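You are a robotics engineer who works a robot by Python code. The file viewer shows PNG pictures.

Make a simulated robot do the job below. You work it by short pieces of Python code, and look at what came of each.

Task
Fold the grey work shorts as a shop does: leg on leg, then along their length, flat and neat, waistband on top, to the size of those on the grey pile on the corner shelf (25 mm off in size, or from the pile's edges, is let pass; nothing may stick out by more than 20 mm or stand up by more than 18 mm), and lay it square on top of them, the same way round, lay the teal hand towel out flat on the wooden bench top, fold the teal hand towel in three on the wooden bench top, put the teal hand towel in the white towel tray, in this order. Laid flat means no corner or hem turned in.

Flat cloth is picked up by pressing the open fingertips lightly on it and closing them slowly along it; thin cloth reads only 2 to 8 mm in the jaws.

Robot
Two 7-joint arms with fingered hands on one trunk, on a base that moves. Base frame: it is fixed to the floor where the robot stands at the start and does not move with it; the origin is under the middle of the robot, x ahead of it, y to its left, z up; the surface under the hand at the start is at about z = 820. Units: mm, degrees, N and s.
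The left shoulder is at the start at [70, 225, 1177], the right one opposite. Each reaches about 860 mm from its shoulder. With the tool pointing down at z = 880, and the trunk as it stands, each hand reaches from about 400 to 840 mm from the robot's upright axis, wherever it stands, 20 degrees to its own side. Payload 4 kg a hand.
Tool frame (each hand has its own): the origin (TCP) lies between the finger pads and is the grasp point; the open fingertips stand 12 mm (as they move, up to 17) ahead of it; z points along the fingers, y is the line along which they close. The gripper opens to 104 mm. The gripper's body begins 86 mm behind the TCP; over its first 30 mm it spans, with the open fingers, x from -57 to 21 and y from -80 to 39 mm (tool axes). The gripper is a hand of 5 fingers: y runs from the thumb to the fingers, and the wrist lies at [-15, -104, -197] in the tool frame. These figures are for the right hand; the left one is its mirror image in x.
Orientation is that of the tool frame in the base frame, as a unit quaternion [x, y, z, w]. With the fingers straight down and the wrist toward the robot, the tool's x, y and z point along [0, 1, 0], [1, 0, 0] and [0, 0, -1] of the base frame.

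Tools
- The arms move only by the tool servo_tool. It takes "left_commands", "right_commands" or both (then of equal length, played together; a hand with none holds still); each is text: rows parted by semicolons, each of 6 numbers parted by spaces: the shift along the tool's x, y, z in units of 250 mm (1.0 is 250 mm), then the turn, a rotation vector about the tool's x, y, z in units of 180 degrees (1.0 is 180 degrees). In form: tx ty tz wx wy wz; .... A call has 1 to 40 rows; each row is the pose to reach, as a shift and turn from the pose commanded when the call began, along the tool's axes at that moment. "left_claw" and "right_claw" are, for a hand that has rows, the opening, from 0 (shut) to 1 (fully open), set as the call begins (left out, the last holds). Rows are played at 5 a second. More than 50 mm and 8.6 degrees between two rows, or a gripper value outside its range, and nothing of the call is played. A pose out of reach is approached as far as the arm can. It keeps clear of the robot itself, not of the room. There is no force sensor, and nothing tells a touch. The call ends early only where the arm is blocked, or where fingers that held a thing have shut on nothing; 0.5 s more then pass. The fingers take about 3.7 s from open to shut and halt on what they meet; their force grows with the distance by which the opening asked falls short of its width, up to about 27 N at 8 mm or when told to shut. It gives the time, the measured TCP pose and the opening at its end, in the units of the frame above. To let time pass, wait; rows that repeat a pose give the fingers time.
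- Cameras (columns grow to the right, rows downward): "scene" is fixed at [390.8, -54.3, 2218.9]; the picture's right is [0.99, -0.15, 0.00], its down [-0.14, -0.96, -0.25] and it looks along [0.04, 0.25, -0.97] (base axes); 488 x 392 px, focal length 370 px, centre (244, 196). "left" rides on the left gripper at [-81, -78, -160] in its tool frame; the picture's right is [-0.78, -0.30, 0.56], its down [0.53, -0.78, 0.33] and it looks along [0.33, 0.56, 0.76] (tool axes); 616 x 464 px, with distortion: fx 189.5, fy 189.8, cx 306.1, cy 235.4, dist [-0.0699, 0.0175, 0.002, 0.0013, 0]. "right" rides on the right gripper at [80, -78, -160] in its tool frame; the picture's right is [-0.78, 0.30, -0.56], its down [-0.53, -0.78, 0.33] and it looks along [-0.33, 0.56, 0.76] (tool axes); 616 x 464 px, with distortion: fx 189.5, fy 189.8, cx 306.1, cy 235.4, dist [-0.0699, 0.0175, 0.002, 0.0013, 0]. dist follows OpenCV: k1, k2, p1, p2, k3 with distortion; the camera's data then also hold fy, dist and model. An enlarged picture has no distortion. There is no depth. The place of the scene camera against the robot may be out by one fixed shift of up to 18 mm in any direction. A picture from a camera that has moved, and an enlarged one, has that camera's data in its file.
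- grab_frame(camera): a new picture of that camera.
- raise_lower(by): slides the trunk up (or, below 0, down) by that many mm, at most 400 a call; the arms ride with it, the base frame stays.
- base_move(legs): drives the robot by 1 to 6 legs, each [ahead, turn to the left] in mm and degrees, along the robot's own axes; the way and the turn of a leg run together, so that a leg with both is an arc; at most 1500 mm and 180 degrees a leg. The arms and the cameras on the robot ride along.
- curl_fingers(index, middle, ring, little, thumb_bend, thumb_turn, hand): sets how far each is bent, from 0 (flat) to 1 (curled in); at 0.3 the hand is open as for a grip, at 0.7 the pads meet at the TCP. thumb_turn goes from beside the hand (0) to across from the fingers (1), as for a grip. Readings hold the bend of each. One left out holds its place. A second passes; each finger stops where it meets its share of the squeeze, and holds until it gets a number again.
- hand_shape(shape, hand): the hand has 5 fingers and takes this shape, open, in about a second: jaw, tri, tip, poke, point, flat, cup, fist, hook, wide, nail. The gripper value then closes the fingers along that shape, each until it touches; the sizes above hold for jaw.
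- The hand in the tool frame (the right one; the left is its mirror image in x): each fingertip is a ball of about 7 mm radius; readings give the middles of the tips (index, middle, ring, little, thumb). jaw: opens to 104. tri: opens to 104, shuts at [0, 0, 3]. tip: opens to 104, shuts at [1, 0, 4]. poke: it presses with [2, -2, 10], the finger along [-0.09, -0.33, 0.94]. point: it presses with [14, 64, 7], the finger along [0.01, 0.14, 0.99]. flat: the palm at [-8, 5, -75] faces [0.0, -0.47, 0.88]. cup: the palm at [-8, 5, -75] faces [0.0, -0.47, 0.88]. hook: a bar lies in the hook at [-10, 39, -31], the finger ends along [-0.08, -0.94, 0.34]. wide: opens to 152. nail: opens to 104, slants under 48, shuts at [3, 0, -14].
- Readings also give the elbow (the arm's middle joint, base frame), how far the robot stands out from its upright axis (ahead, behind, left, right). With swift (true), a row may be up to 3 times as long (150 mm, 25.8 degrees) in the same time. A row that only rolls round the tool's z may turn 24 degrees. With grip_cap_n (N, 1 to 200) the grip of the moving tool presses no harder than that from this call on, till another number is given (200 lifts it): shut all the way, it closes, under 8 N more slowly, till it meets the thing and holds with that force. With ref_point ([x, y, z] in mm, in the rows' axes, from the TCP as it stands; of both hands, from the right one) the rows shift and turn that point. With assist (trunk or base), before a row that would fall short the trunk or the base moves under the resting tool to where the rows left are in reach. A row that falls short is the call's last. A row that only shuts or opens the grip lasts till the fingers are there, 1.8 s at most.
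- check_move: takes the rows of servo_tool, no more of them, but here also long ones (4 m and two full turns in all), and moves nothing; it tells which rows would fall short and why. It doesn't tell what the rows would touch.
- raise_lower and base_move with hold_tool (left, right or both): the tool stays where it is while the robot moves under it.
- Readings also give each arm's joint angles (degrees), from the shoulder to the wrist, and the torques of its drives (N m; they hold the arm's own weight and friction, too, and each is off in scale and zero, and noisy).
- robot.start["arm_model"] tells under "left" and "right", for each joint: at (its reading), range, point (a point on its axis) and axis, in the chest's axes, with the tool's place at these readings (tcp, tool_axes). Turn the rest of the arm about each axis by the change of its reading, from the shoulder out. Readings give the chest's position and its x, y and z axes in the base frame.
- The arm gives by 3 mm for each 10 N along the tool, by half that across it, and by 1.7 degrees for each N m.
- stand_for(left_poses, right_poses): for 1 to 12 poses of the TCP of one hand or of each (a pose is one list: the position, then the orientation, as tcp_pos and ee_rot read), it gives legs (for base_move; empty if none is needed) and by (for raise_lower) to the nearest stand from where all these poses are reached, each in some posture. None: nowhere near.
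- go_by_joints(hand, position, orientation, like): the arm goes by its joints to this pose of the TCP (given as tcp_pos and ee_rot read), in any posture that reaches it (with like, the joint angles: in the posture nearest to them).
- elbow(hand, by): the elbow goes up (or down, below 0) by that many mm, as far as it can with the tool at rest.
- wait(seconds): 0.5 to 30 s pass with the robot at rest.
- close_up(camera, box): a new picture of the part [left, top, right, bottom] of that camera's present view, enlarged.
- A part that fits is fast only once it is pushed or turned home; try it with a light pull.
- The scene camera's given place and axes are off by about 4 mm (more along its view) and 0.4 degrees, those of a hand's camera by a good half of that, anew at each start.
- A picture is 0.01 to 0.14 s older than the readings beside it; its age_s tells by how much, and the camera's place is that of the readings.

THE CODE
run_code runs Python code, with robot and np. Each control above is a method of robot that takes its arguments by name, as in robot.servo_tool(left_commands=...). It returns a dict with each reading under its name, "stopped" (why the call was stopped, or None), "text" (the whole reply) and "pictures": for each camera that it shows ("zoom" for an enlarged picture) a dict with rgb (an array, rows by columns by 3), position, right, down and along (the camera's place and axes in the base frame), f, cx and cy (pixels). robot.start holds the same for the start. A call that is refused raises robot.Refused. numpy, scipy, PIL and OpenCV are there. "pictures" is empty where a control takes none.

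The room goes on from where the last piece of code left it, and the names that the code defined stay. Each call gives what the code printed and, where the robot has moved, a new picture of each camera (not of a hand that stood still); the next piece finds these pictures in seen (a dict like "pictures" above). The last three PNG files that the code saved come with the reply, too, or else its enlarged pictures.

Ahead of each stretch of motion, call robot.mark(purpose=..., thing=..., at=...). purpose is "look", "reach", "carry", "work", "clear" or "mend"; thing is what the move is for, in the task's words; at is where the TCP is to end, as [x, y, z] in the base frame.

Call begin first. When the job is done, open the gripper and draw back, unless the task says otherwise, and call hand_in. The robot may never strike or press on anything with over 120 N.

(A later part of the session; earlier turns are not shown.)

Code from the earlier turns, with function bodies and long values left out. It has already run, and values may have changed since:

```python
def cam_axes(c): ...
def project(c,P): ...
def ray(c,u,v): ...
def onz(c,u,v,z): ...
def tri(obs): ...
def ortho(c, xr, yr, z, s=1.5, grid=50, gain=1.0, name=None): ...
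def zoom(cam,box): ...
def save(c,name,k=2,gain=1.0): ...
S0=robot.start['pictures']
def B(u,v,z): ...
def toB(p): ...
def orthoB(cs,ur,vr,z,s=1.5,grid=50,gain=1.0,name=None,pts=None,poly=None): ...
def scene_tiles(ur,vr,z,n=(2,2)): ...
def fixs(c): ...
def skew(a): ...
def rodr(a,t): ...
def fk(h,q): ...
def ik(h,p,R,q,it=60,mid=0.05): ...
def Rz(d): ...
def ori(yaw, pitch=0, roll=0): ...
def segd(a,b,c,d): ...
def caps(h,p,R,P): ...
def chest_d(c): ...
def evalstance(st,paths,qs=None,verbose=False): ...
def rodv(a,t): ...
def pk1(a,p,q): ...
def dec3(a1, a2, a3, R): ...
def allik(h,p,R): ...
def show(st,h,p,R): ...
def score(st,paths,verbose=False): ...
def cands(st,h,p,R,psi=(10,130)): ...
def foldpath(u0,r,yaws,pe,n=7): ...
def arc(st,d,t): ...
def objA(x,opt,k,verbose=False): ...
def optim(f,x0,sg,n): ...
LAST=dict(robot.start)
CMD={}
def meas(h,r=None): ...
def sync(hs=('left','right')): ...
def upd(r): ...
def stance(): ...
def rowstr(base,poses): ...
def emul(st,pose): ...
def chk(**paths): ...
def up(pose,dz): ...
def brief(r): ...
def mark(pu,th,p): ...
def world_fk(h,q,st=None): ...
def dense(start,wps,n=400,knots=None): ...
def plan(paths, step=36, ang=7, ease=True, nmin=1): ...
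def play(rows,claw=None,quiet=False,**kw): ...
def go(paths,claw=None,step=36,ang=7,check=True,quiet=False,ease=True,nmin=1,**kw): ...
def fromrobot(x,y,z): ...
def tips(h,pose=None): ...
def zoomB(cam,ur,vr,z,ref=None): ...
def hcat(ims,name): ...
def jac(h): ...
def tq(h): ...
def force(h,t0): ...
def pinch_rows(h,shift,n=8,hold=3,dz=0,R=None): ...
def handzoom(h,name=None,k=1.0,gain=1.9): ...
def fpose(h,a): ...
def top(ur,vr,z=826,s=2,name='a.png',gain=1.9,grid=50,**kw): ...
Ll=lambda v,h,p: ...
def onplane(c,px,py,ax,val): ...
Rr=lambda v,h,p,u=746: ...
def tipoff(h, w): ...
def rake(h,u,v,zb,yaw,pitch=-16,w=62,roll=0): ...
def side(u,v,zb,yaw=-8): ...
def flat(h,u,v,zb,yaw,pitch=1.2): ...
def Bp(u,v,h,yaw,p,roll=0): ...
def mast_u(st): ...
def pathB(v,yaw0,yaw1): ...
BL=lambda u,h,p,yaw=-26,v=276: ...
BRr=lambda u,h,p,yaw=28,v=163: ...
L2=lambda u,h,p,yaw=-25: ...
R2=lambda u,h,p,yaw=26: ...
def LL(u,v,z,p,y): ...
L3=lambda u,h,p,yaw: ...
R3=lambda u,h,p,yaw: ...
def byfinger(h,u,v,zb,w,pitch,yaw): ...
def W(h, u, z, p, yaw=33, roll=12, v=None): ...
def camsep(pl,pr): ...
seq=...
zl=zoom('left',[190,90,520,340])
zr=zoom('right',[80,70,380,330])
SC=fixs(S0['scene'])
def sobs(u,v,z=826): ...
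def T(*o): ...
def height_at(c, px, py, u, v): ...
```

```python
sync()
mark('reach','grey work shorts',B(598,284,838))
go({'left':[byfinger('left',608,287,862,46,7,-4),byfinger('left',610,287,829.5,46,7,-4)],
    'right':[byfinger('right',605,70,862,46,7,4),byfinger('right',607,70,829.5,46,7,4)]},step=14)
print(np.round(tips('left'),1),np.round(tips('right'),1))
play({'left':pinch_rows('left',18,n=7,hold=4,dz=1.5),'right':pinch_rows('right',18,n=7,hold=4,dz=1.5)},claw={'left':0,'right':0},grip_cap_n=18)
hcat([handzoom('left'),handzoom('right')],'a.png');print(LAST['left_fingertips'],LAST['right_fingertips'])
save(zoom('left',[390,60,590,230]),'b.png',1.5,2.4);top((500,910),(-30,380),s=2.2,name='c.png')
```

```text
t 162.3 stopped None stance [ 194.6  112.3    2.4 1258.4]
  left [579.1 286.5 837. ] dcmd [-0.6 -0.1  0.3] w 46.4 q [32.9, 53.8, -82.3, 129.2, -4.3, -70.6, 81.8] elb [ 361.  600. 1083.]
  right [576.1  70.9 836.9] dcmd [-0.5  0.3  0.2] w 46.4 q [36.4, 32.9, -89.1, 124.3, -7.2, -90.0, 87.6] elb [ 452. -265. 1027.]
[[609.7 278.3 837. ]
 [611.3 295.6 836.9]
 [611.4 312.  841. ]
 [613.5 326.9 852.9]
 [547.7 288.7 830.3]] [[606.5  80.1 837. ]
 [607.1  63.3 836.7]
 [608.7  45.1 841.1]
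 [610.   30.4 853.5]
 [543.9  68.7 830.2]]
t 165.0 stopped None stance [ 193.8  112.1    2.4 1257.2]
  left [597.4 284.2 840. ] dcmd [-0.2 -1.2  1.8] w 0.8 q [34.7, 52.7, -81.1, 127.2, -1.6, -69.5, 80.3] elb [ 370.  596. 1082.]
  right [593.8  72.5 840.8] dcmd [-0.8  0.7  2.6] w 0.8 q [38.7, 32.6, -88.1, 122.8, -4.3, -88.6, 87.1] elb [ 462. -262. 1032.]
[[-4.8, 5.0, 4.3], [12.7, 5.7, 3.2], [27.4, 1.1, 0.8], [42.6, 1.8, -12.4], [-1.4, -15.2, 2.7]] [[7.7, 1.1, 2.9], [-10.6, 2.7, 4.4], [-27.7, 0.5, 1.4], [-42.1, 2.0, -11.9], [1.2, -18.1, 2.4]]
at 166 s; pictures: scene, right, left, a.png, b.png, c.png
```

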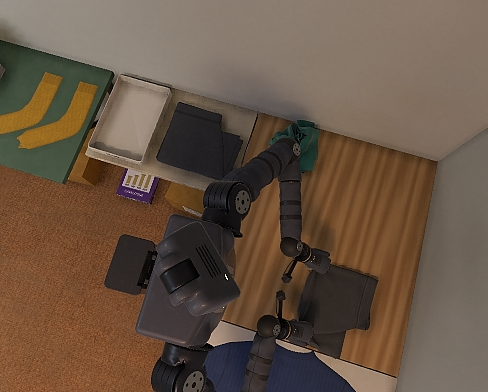

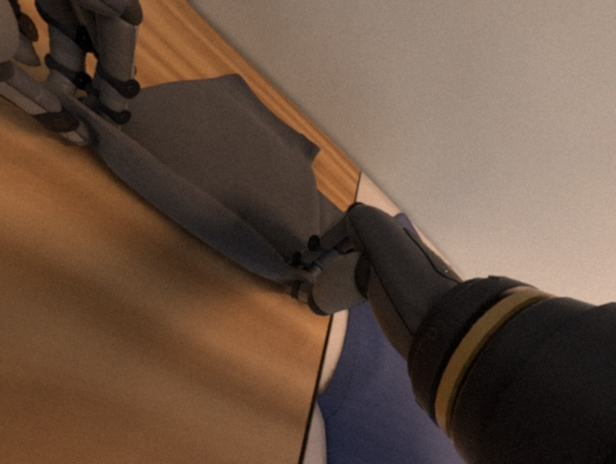

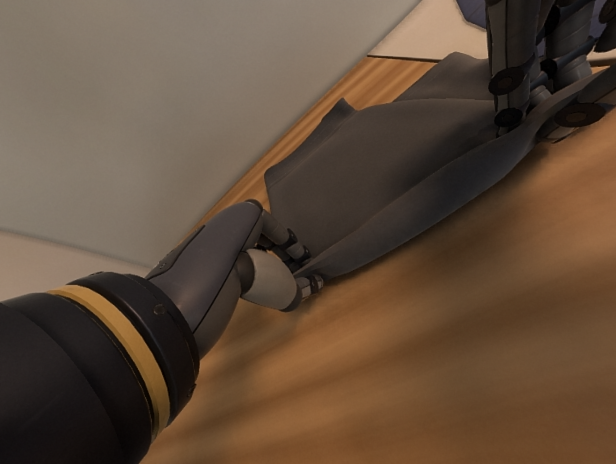

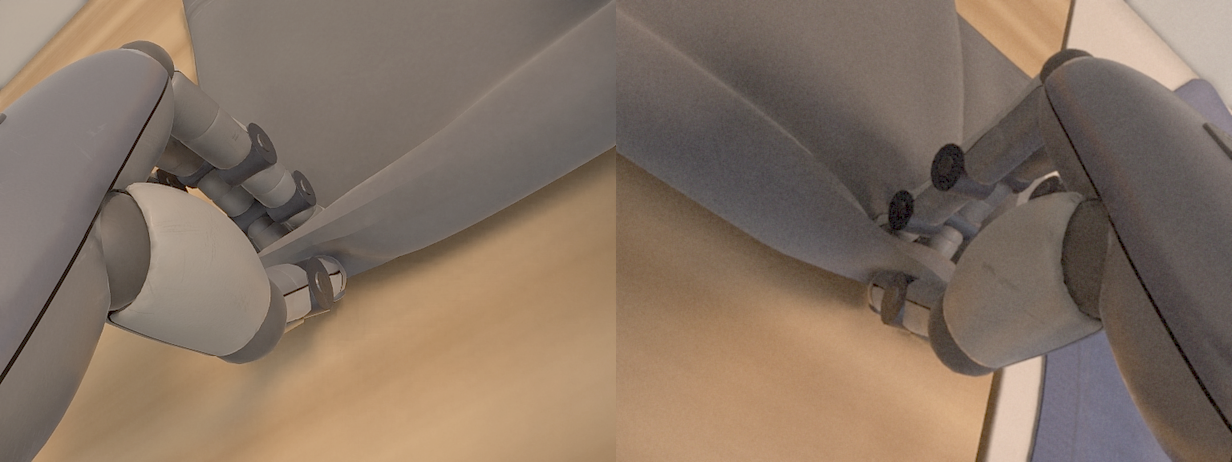

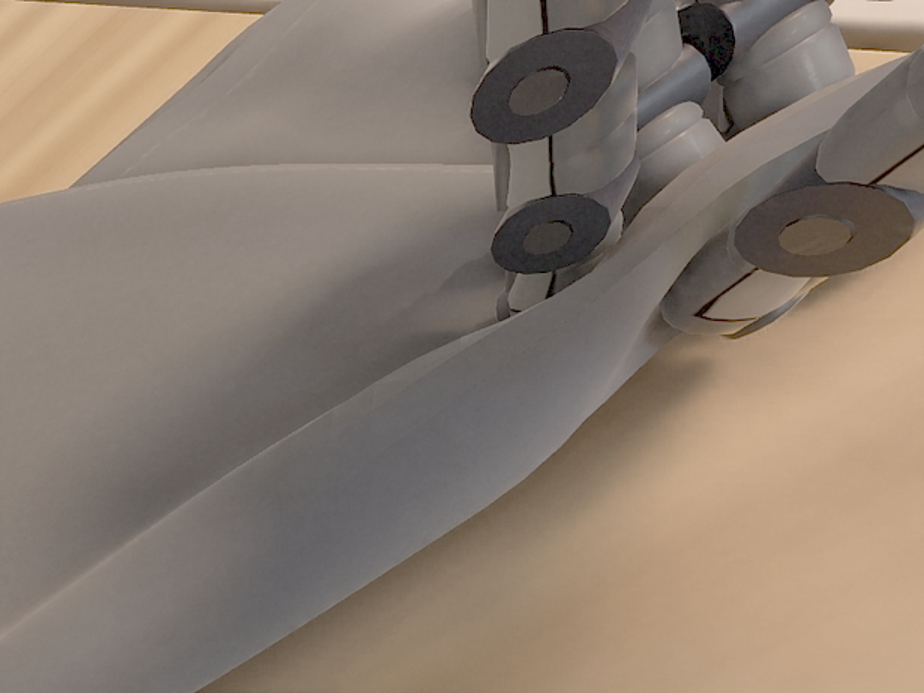

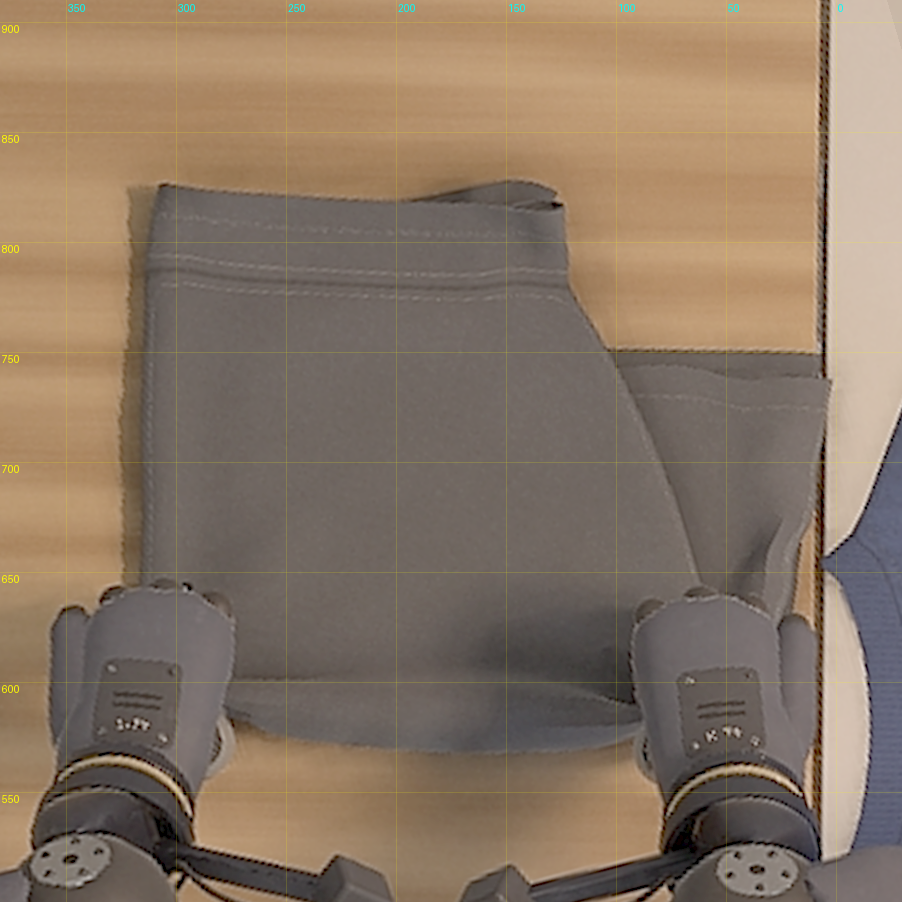

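```python
mark('carry','grey work shorts',B(22,541,865))
def pair(u,vc,z,p,half=108.5,yaw=3): return {'left':(B(u,vc+half,z),ori(-yaw,p)),'right':(B(u-2,vc-half,z),ori(yaw,p))}
def pairs(lst): return {h:[x[h] for x in lst] for h in('left','right')}
go(pairs([pair(606,179,858,10),pair(670,183,935,18),pair(730,192,1030,24),pair(750,200,1100,26),pair(750,204,1160,26)]),step=22)
save(robot.grab_frame(camera='left')['pictures']['left'],'a.png',1.5,2.0);save(robot.grab_frame(camera='right')['pictures']['right'],'b.png',1.5,2.0)
print(LAST['left_fingertips'],LAST['right_fingertips'])
```

```text
t 169.6 stopped None stance [ 195.4  112.5    2.4 1257.2]
  left [ 751.3  311.7 1158.5] dcmd [ 1.3 -0.8 -1.5] w 0.0 q [70.8, 53.8, -60.5, 127.6, 33.7, -77.5, 62.3] elb [ 445.  605. 1198.]
  right [ 747.4   96.7 1159.2] dcmd [-0.6  1.2 -0.8] w 0.0 q [71.6, 23.7, -64.2, 121.7, 19.0, -102.5, 69.2] elb [ 575. -213. 1168.]
[[-1.8, 5.7, 4.3], [11.2, 4.2, 4.1], [27.1, 0.8, 0.0], [42.6, 1.8, -12.4], [-1.0, -13.4, 3.3]] [[6.3, 3.7, 4.8], [-11.2, 3.0, 4.8], [-27.7, 0.5, 1.4], [-42.1, 2.0, -11.9], [2.0, -14.5, 3.7]]
at 170 s; pictures: scene, right, left, a.png, b.png
```

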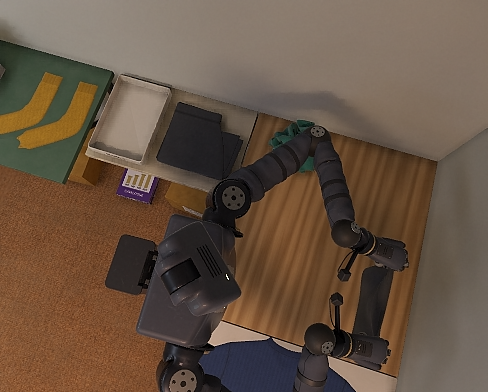

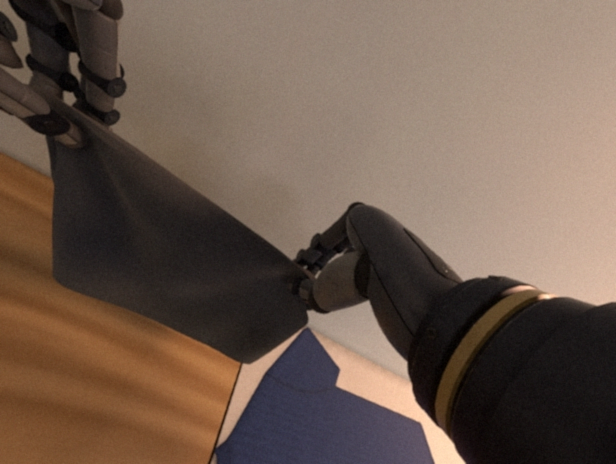

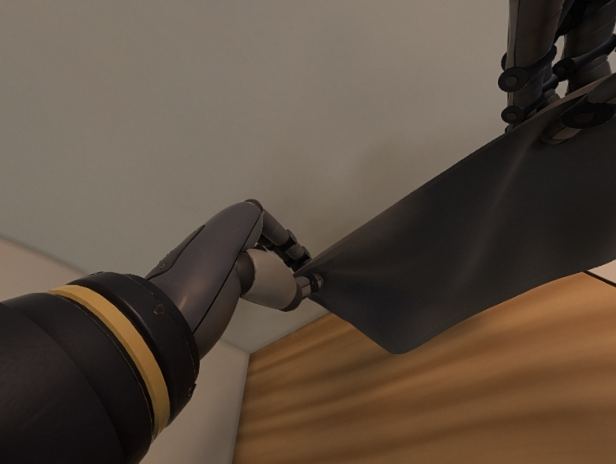

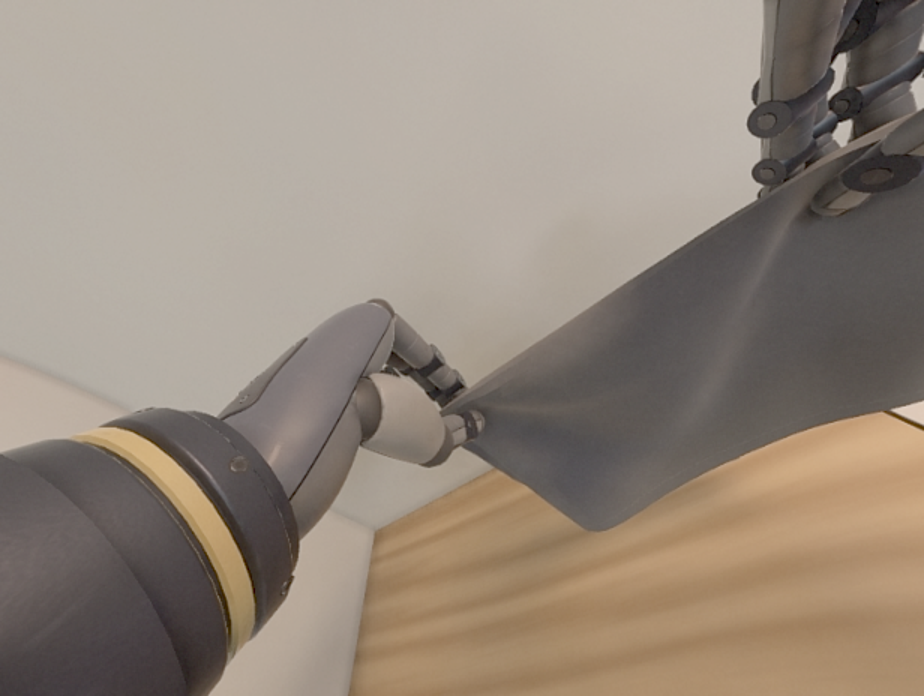

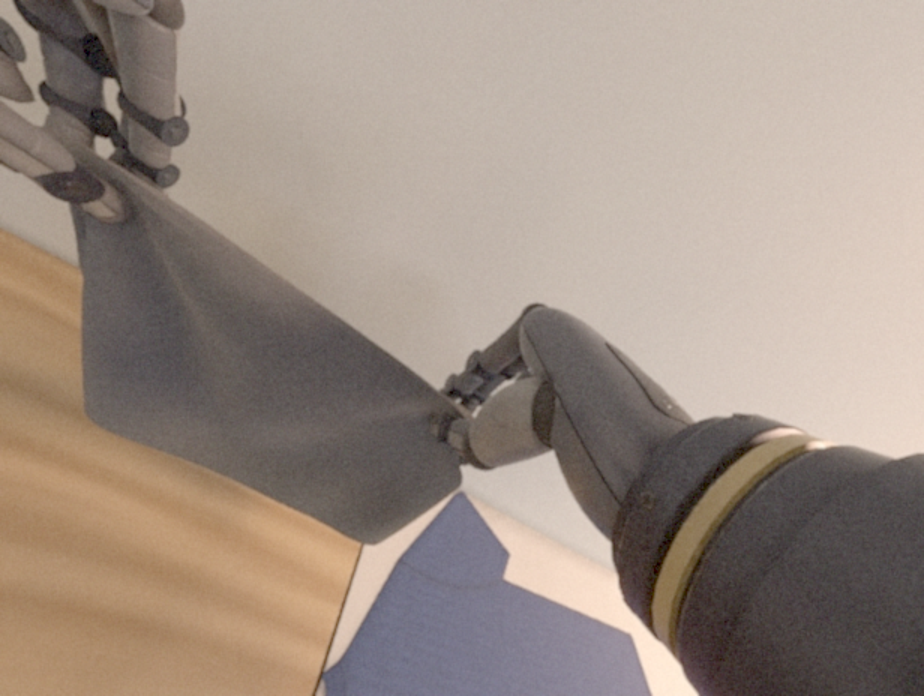

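```python
zs=zoom('scene',[325,235,425,375]);save(zs,'a.png',2,2.4)
save(zoom('right',[30,200,330,400]),'b.png',1.6,2.4)
```

```text
at 171 s; pictures: a.png, b.png
```

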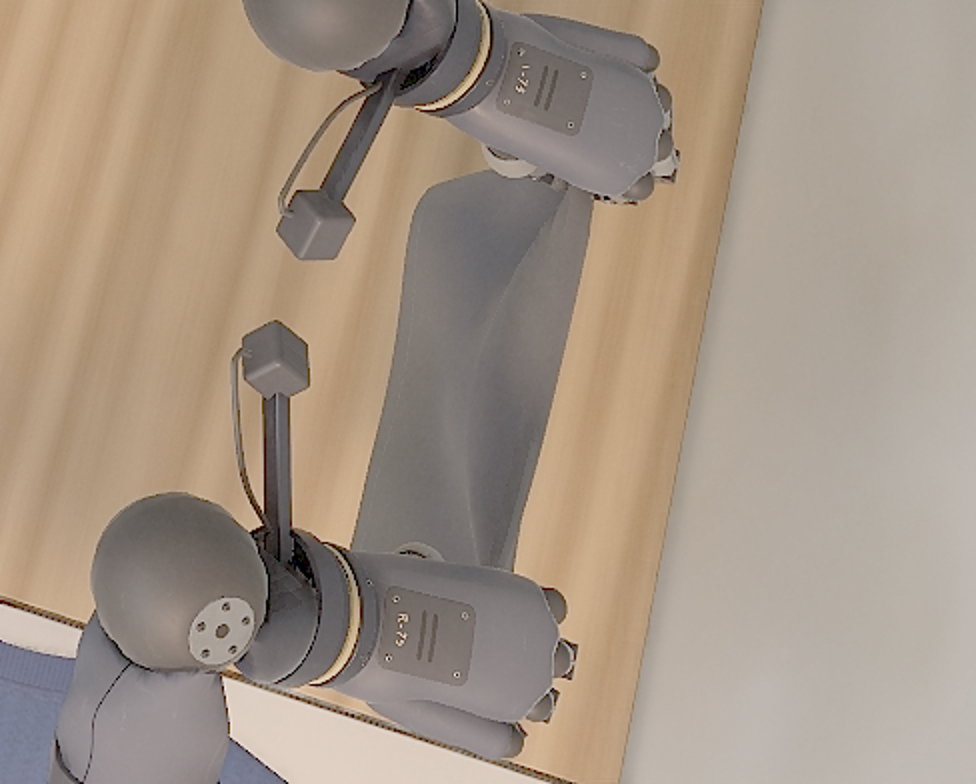

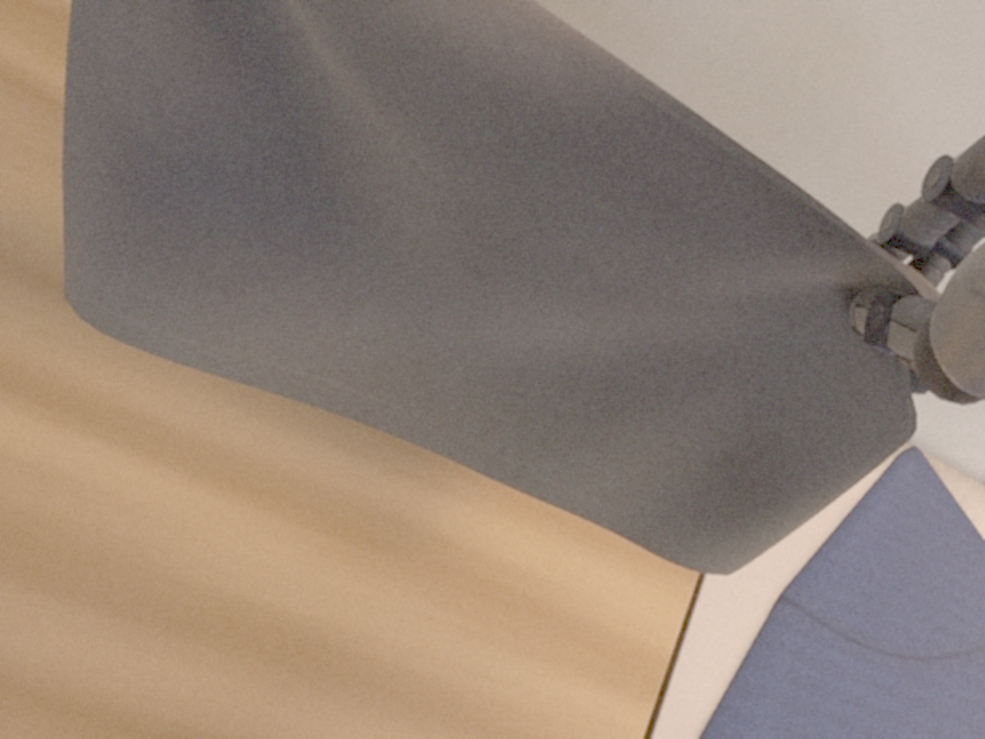

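```python
cl=robot.grab_frame(camera='left')['pictures']['left'];cr=robot.grab_frame(camera='right')['pictures']['right'];zsf=fixs(zs)
print('inner',T((zsf,420/2,195/2),(cl,598/1.5,530/1.5),(cr,88/1.5,415/1.5)))
for uu in (700,720,740,760): print(uu,np.round(onplane(cr,370/1.5,544/1.5,0,uu)),np.round(onplane(cr,230/1.5,475/1.5,0,uu)),np.round(onplane(cl,750/1.5,448/1.5,0,uu)),np.round(onplane(zsf,390/2,400/2,0,uu)))
print(toB(cl['position']),toB(cr['position']))
```

```text
inner (array([725.7, 305. , 974.6]), [4.8, 1.4, 3.9])
700 [ 700.   81. 1043.] [ 700.  190. 1050.] [ 700.  182. 1054.] [ 700.  184. 1074.]
720 [720.  63. 996.] [ 720.  194. 1004.] [ 720.  170. 1008.] [ 720.  187. 1006.]
740 [740.  44. 948.] [740. 199. 958.] [740. 158. 962.] [740. 191. 937.]
760 [760.  26. 901.] [760. 203. 913.] [760. 146. 915.] [760. 194. 868.]
[ 607.08014714  238.5096538  1269.2       ] [ 604.44405841  169.86403459 1269.1       ]
at 171 s; pictures: none, as the robot has not moved
```

```python
r=upd(robot.base_move(legs=[[-172,0],[0,87.6]]));sync();brief(r)
top((-250,330),(430,880),z=846,s=1.8)
print(LAST['left_fingertips'],LAST['right_fingertips'])
```

```text
t 176.1 stopped None stance [  22.9  105.7   89.5 1257.2]
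  left [-148.5  670.8 1157.9] dcmd [0. 0. 0.] w 0.0 q [70.6, 53.7, -60.5, 127.7, 33.2, -77.9, 62.6] elb [-455.  380. 1197.]
  right [  66.2  656.6 1159.1] dcmd [0. 0. 0.] w 0.0 q [71.5, 23.7, -64.3, 121.8, 18.6, -102.4, 69.3] elb [ 368.  468. 1167.]
[[-1.8, 5.7, 4.3], [11.2, 4.2, 4.1], [27.1, 0.8, 0.0], [42.6, 1.8, -12.4], [-1.0, -13.4, 3.3]] [[5.7, 4.9, 5.6], [-11.0, 2.5, 5.0], [-27.7, 0.5, 1.4], [-42.1, 2.0, -11.9], [2.7, -14.6, 2.8]]
at 176 s; pictures: scene, right, left, a.png
```

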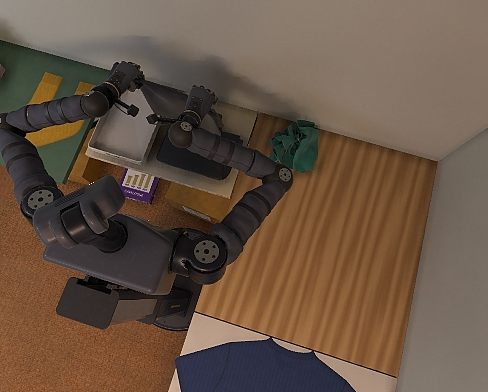

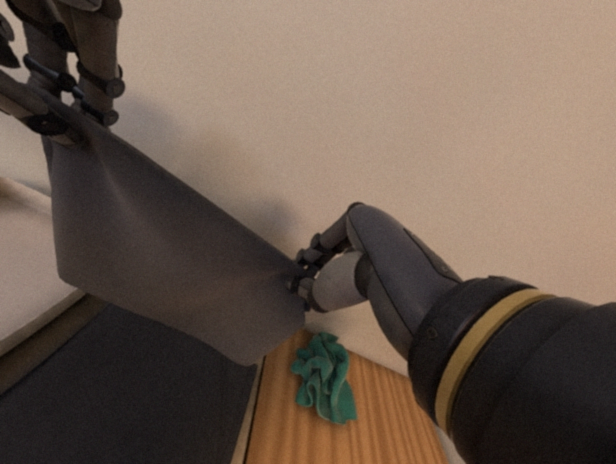

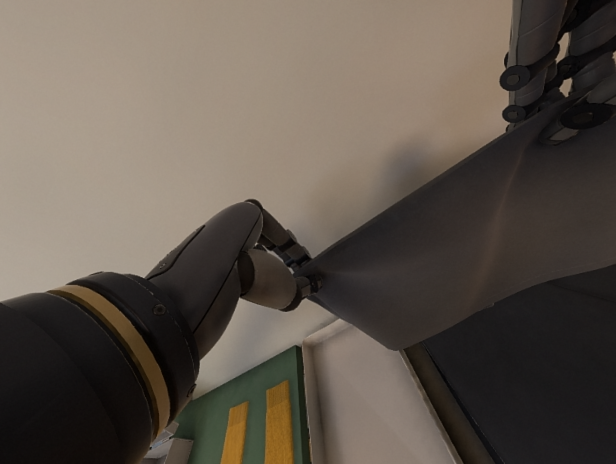

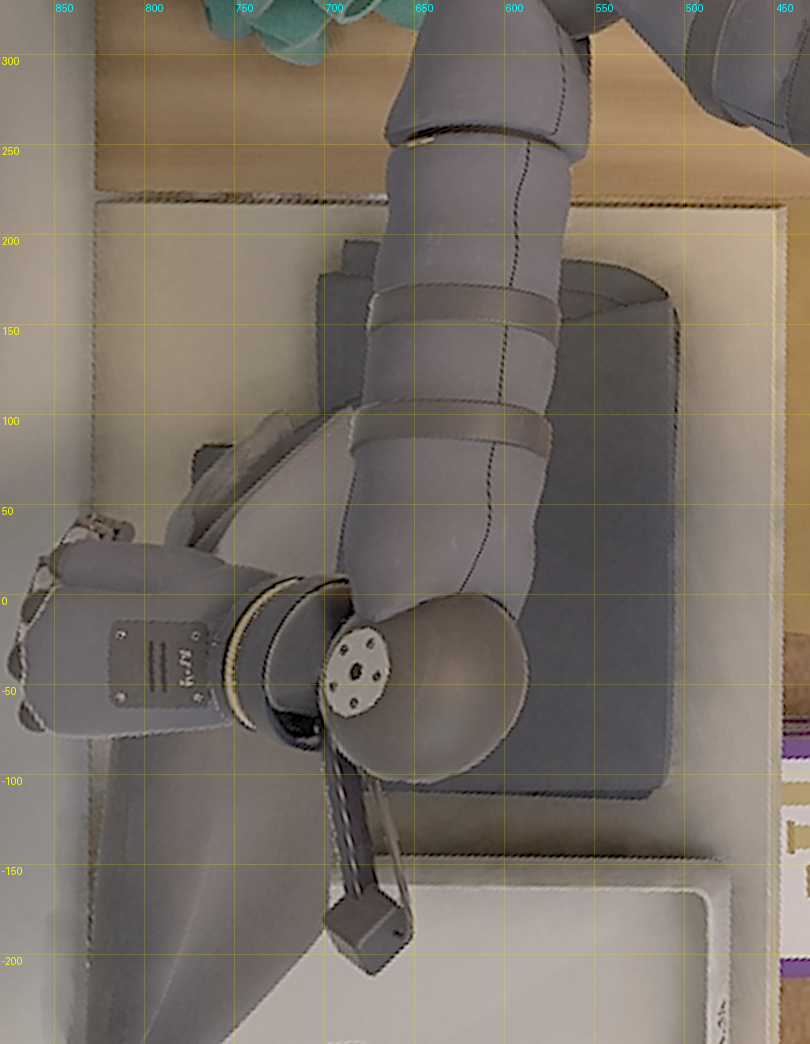

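```python
UC=21.5
def pairP(v,z,p,du=0,half=108,yaw=3,skew=0): return {'left':(B(UC+du-half,v+1+skew,z),ori(90-yaw,p)),'right':(B(UC+du+half,v-1-skew,z),ori(90+yaw,p))}
go(pairs([pairP(720,1150,27,-25),pairP(772,1118,28)]),step=22)
save(zoom('scene',[130,60,260,180]),'a.png',2,2.3)
save(robot.grab_frame(camera='left')['pictures']['left'],'b.png',1.5,2.2);save(robot.grab_frame(camera='right')['pictures']['right'],'c.png',1.5,2.2)
```

```text
t 179.1 stopped None stance [  23.3  105.8   89.5 1258.1]
  left [ -84.6  773.3 1117.1] dcmd [ 1.9  0.3 -0.9] w 0.0 q [70.0, 35.4, -67.0, 104.8, 19.7, -72.1, 63.9] elb [-375.  444. 1170.]
  right [ 130.6  770.9 1117.5] dcmd [ 1.1 -0.1 -0.5] w 0.0 q [66.8, 32.4, -62.7, 104.2, 18.2, -73.6, 60.4] elb [ 413.  440. 1153.]
at 180 s; pictures: scene, right, left, a.png, b.png, c.png
```

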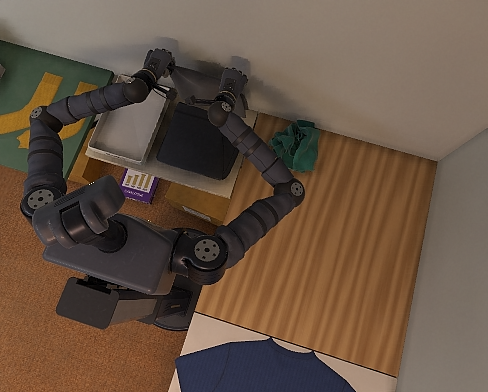

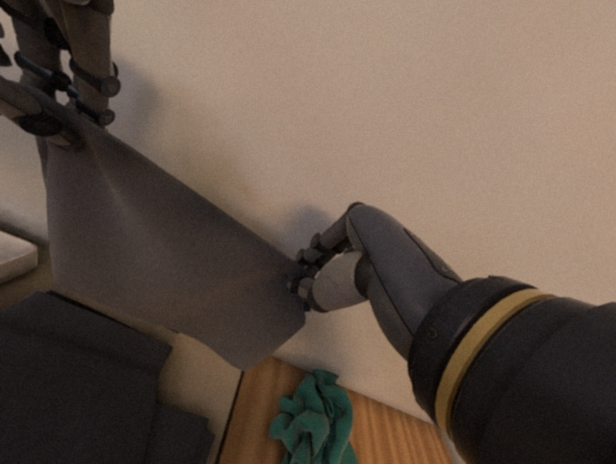

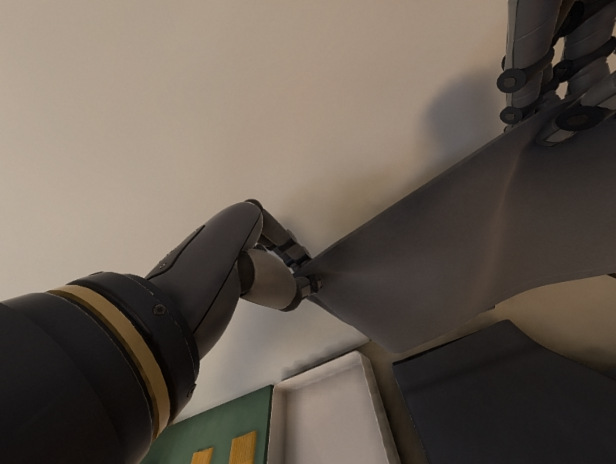

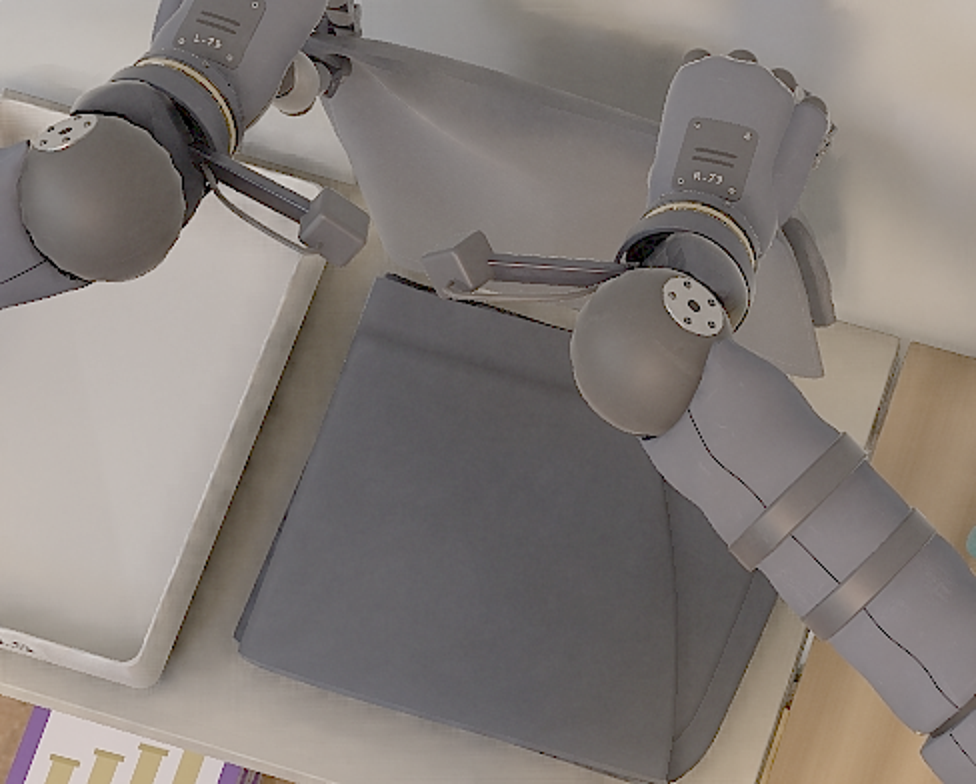

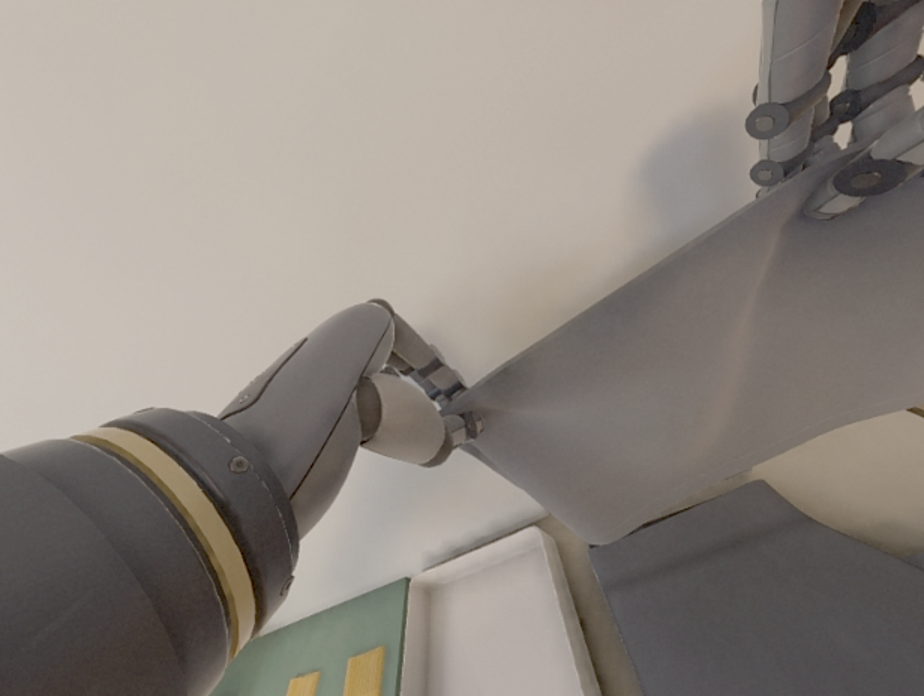

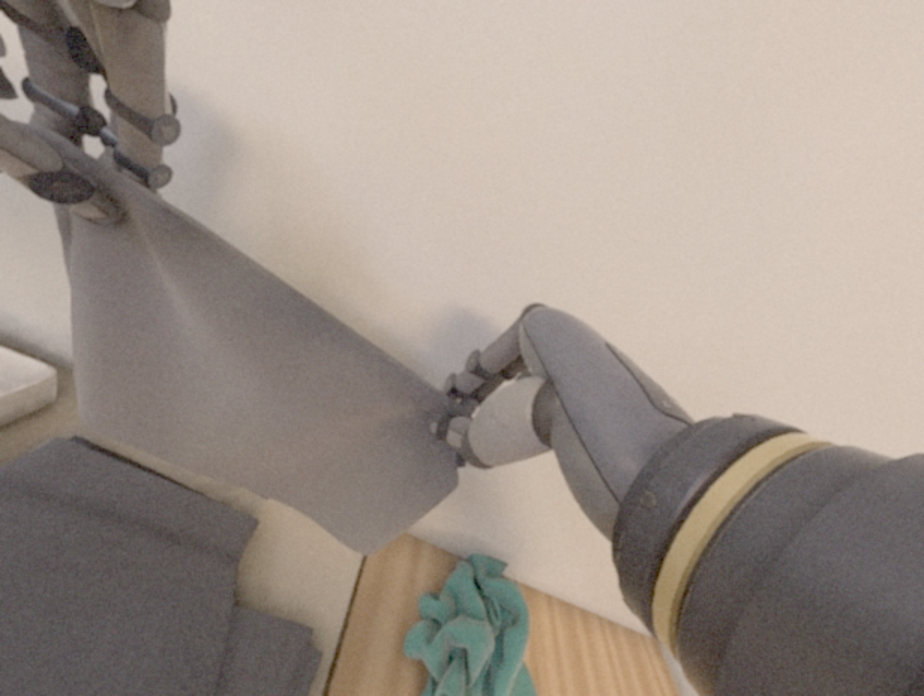

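```python
cl=robot.grab_frame(camera='left')['pictures']['left'];cr=robot.grab_frame(camera='right')['pictures']['right']
print('waist tip',T((cl,750/1.5,478/1.5),(cr,265/1.5,497/1.5)))
zs=fixs(zoom('scene',[130,60,260,180]));print('hem outer',T((zs,822/2,376/2),(cr,365/1.5,553/1.5)))
go(pairs([pairP(776,1085,28),pairP(762,1050,28),pairP(736,1015,29),pairP(698,985,31),pairP(655,950,34)]),step=14)
top((-200,300),(430,880),z=846,s=2)
save(robot.grab_frame(camera='left')['pictures']['left'],'b.png',1.5,2.2);save(robot.grab_frame(camera='right')['pictures']['right'],'c.png',1.5,2.2)
```

```text
waist tip (array([ 64.9, 783.5, 863.9]), [8.2, 8.2])
hem outer (array([184.4, 765. , 896. ]), [0.7, 0.7])
t 186.1 stopped None stance [  23.5  105.2   89.5 1257.4]
  left [-85.3 655.9 950.4] dcmd [ 1.2 -0.1  0.4] w 0.0 q [43.8, 41.8, -77.5, 119.1, -19.1, -71.9, 84.6] elb [-405.  362. 1074.]
  right [129.8 653.3 950.3] dcmd [ 0.3 -0.7  0.3] w 0.0 q [39.7, 39.5, -72.6, 118.7, -19.3, -70.7, 80.2] elb [ 445.  347. 1056.]
at 186 s; pictures: scene, right, left, a.png, b.png, c.png
```

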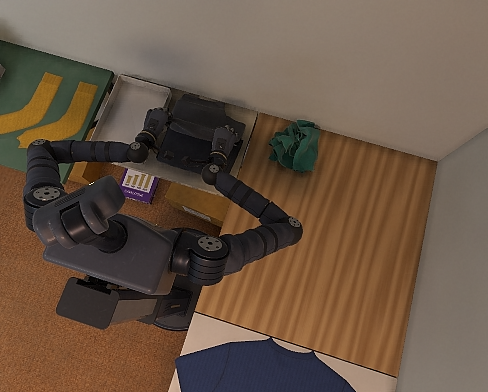

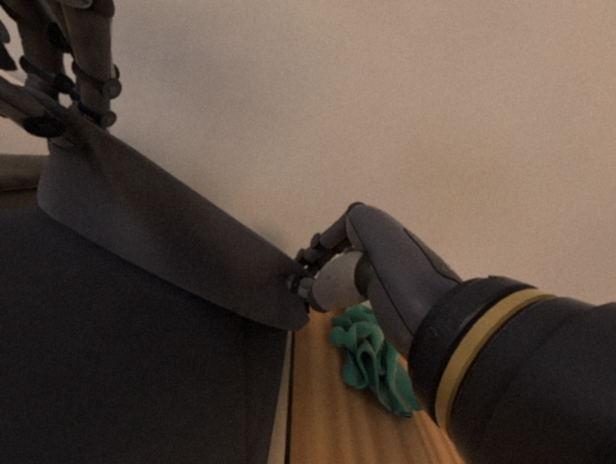

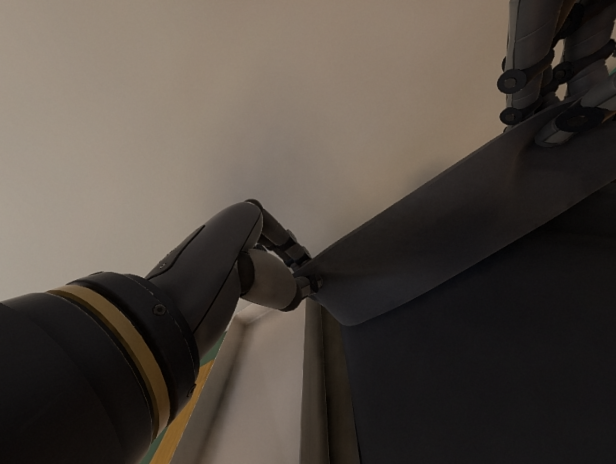

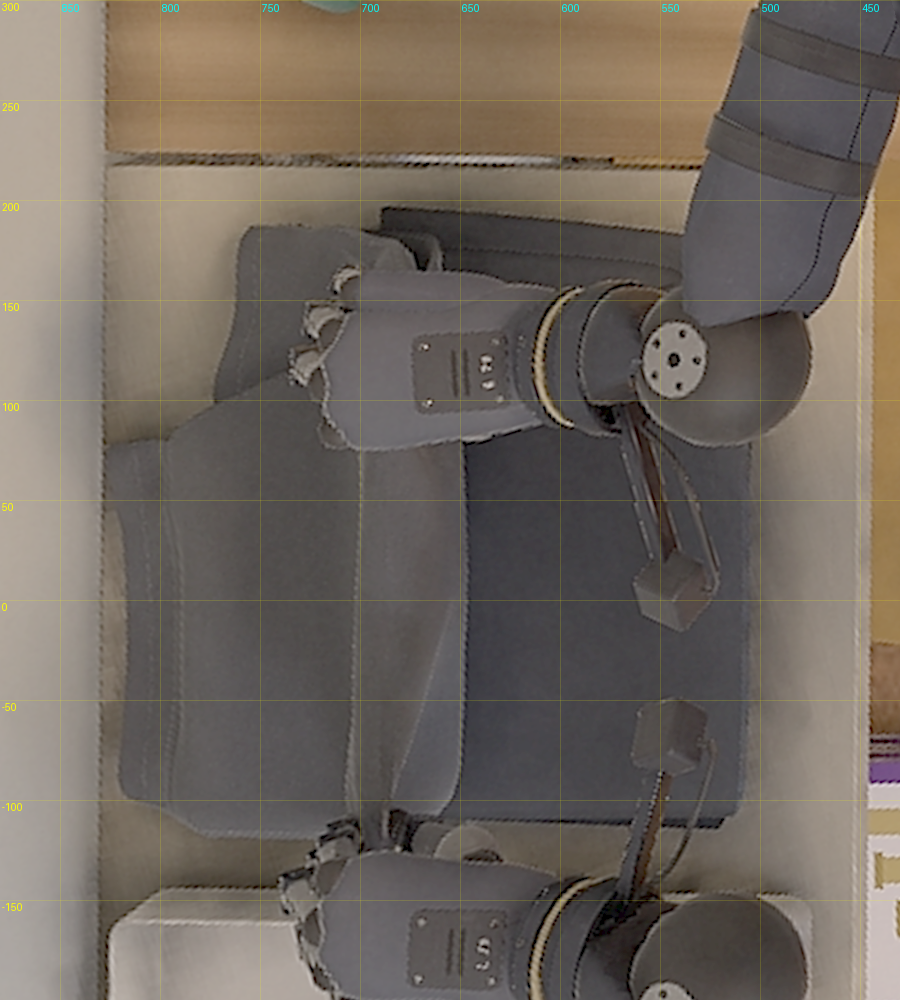

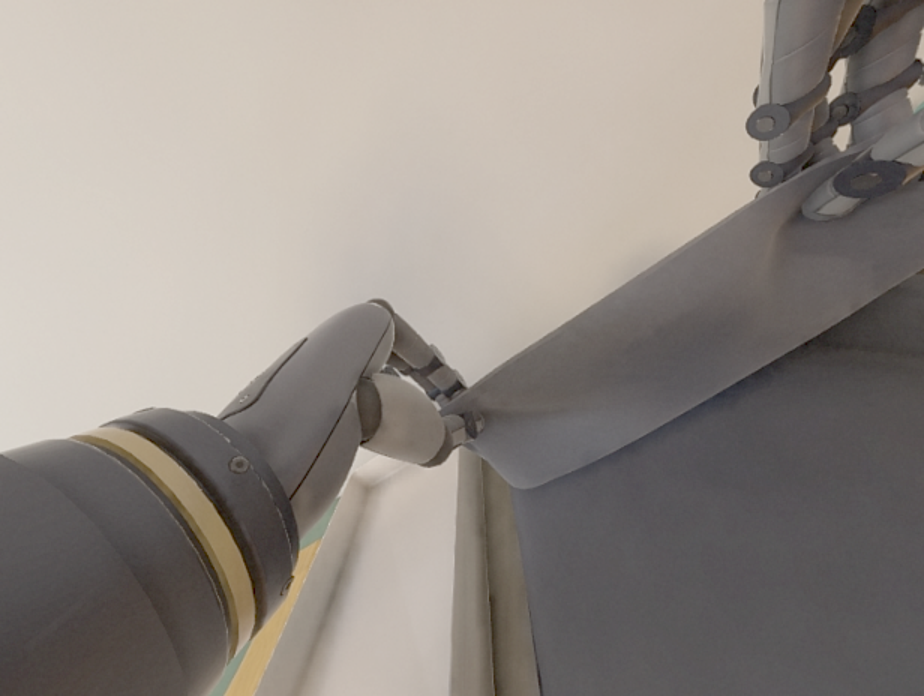

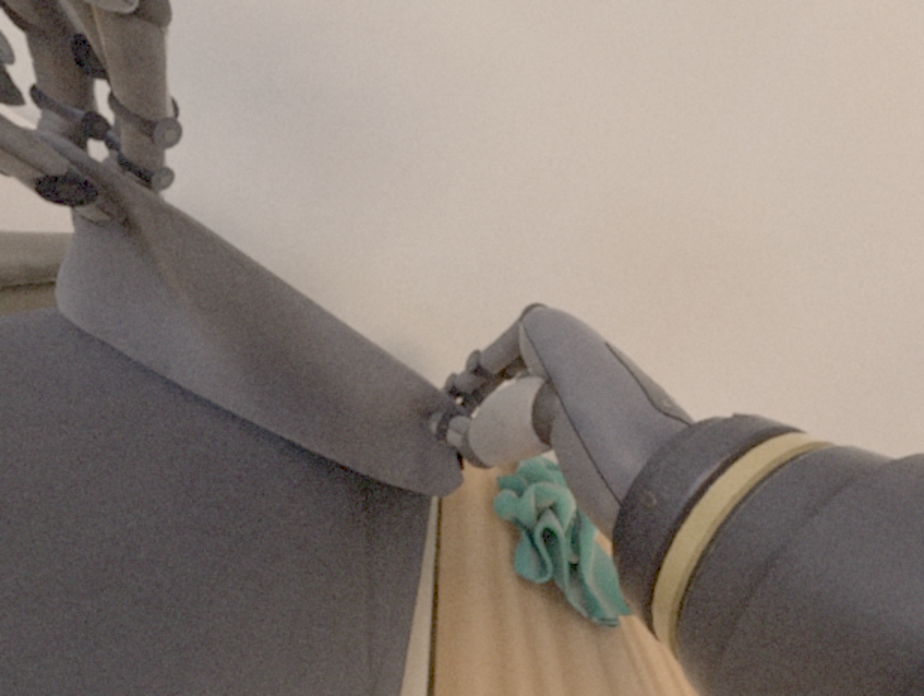

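```python
go(pairs([pairP(610,915,38,1),pairP(570,888,42,2),pairP(542,872,45,2)]),step=13)
top((-200,300),(430,880),z=850,s=2)
hcat([handzoom('left'),handzoom('right')],'b.png')
```

```text
t 189.1 stopped None stance [  23.4  105.6   89.5 1257.8]
  left [-83.3 543.3 872.1] dcmd [1.2 0.3 0.1] w 0.0 q [25.1, 41.8, -89.3, 117.4, -58.0, -79.5, 101.8] elb [-405.  289. 1023.]
  right [131.4 541.1 873.2] dcmd [-0.1  0.1  1.2] w 0.0 q [20.8, 41.2, -84.1, 117.4, -59.6, -75.4, 99.3] elb [ 452.  266. 1014.]
at 189 s; pictures: scene, right, left, a.png, b.png
```

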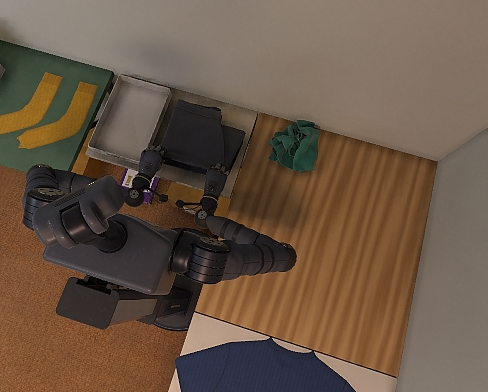

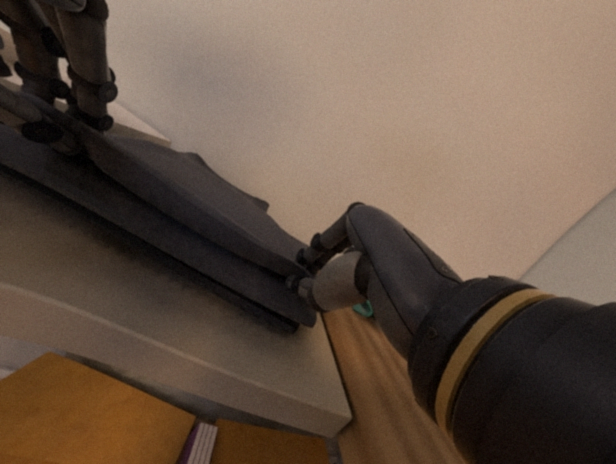

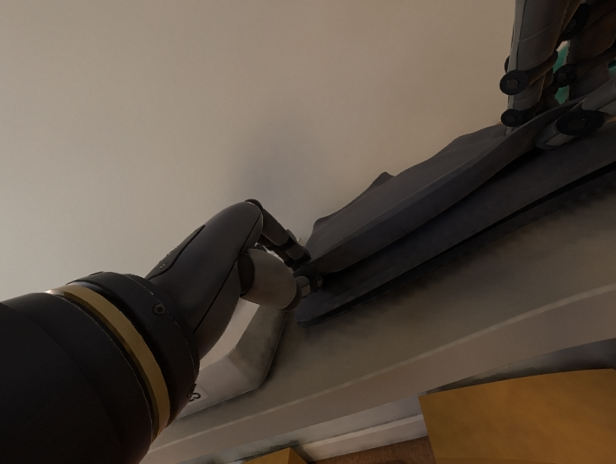

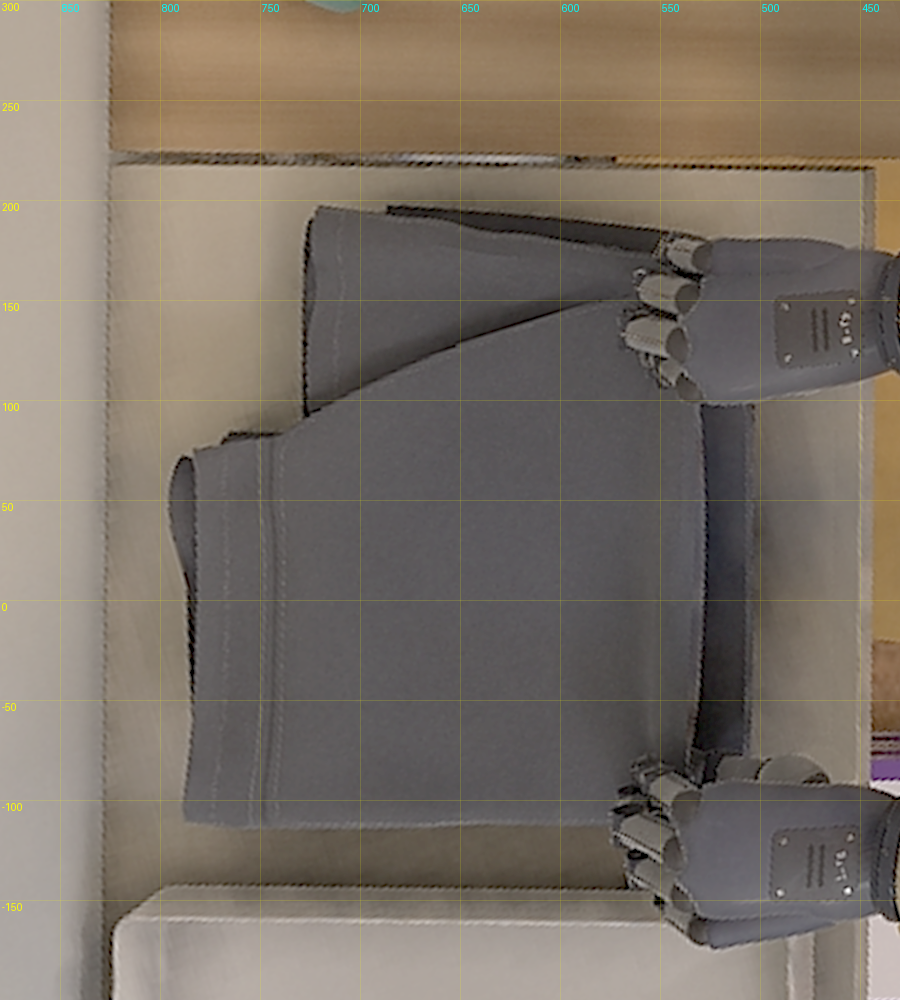

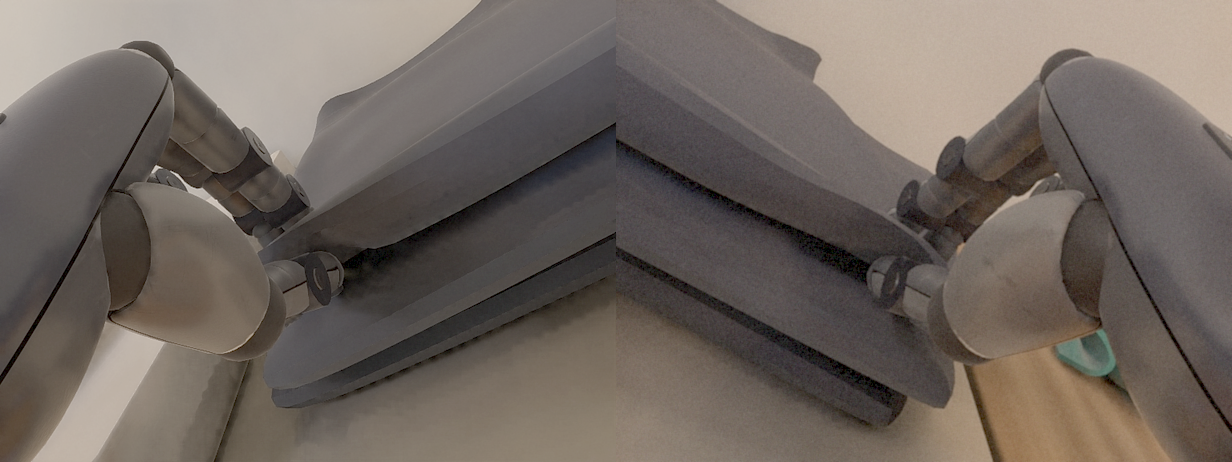

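```python
mark('carry','grey work shorts',B(131,529,870))
go(pairs([pairP(530,870,46,1)]),step=7)
top((-200,300),(430,880),z=850,s=2)
print(np.round(tips('left'),1),np.round(tips('right'),1))
```

```text
t 190.2 stopped None stance [  23.5  105.4   89.5 1257.8]
  left [-83.9 532.1 871.3] dcmd [1.6 1.1 1.3] w 0.0 q [23.7, 42.1, -90.1, 117.7, -60.8, -80.3, 102.3] elb [-407.  283. 1021.]
  right [131.1 529.4 871.5] dcmd [0.6 0.4 1.5] w 0.0 q [19.1, 41.2, -84.9, 117.4, -62.9, -76.6, 100.3] elb [ 452.  258. 1011.]
[[ -82.   539.4  872.6]
 [ -96.7  539.   870.6]
 [-111.   534.1  871.8]
 [-126.9  526.8  881.1]
 [ -83.7  525.4  859.7]] [[125.1 536.6 871.2]
 [141.2 536.1 869.2]
 [158.7 532.2 870.8]
 [173.6 524.4 881. ]
 [128.8 521.3 859. ]]
at 190 s; pictures: scene, right, left, a.png
```

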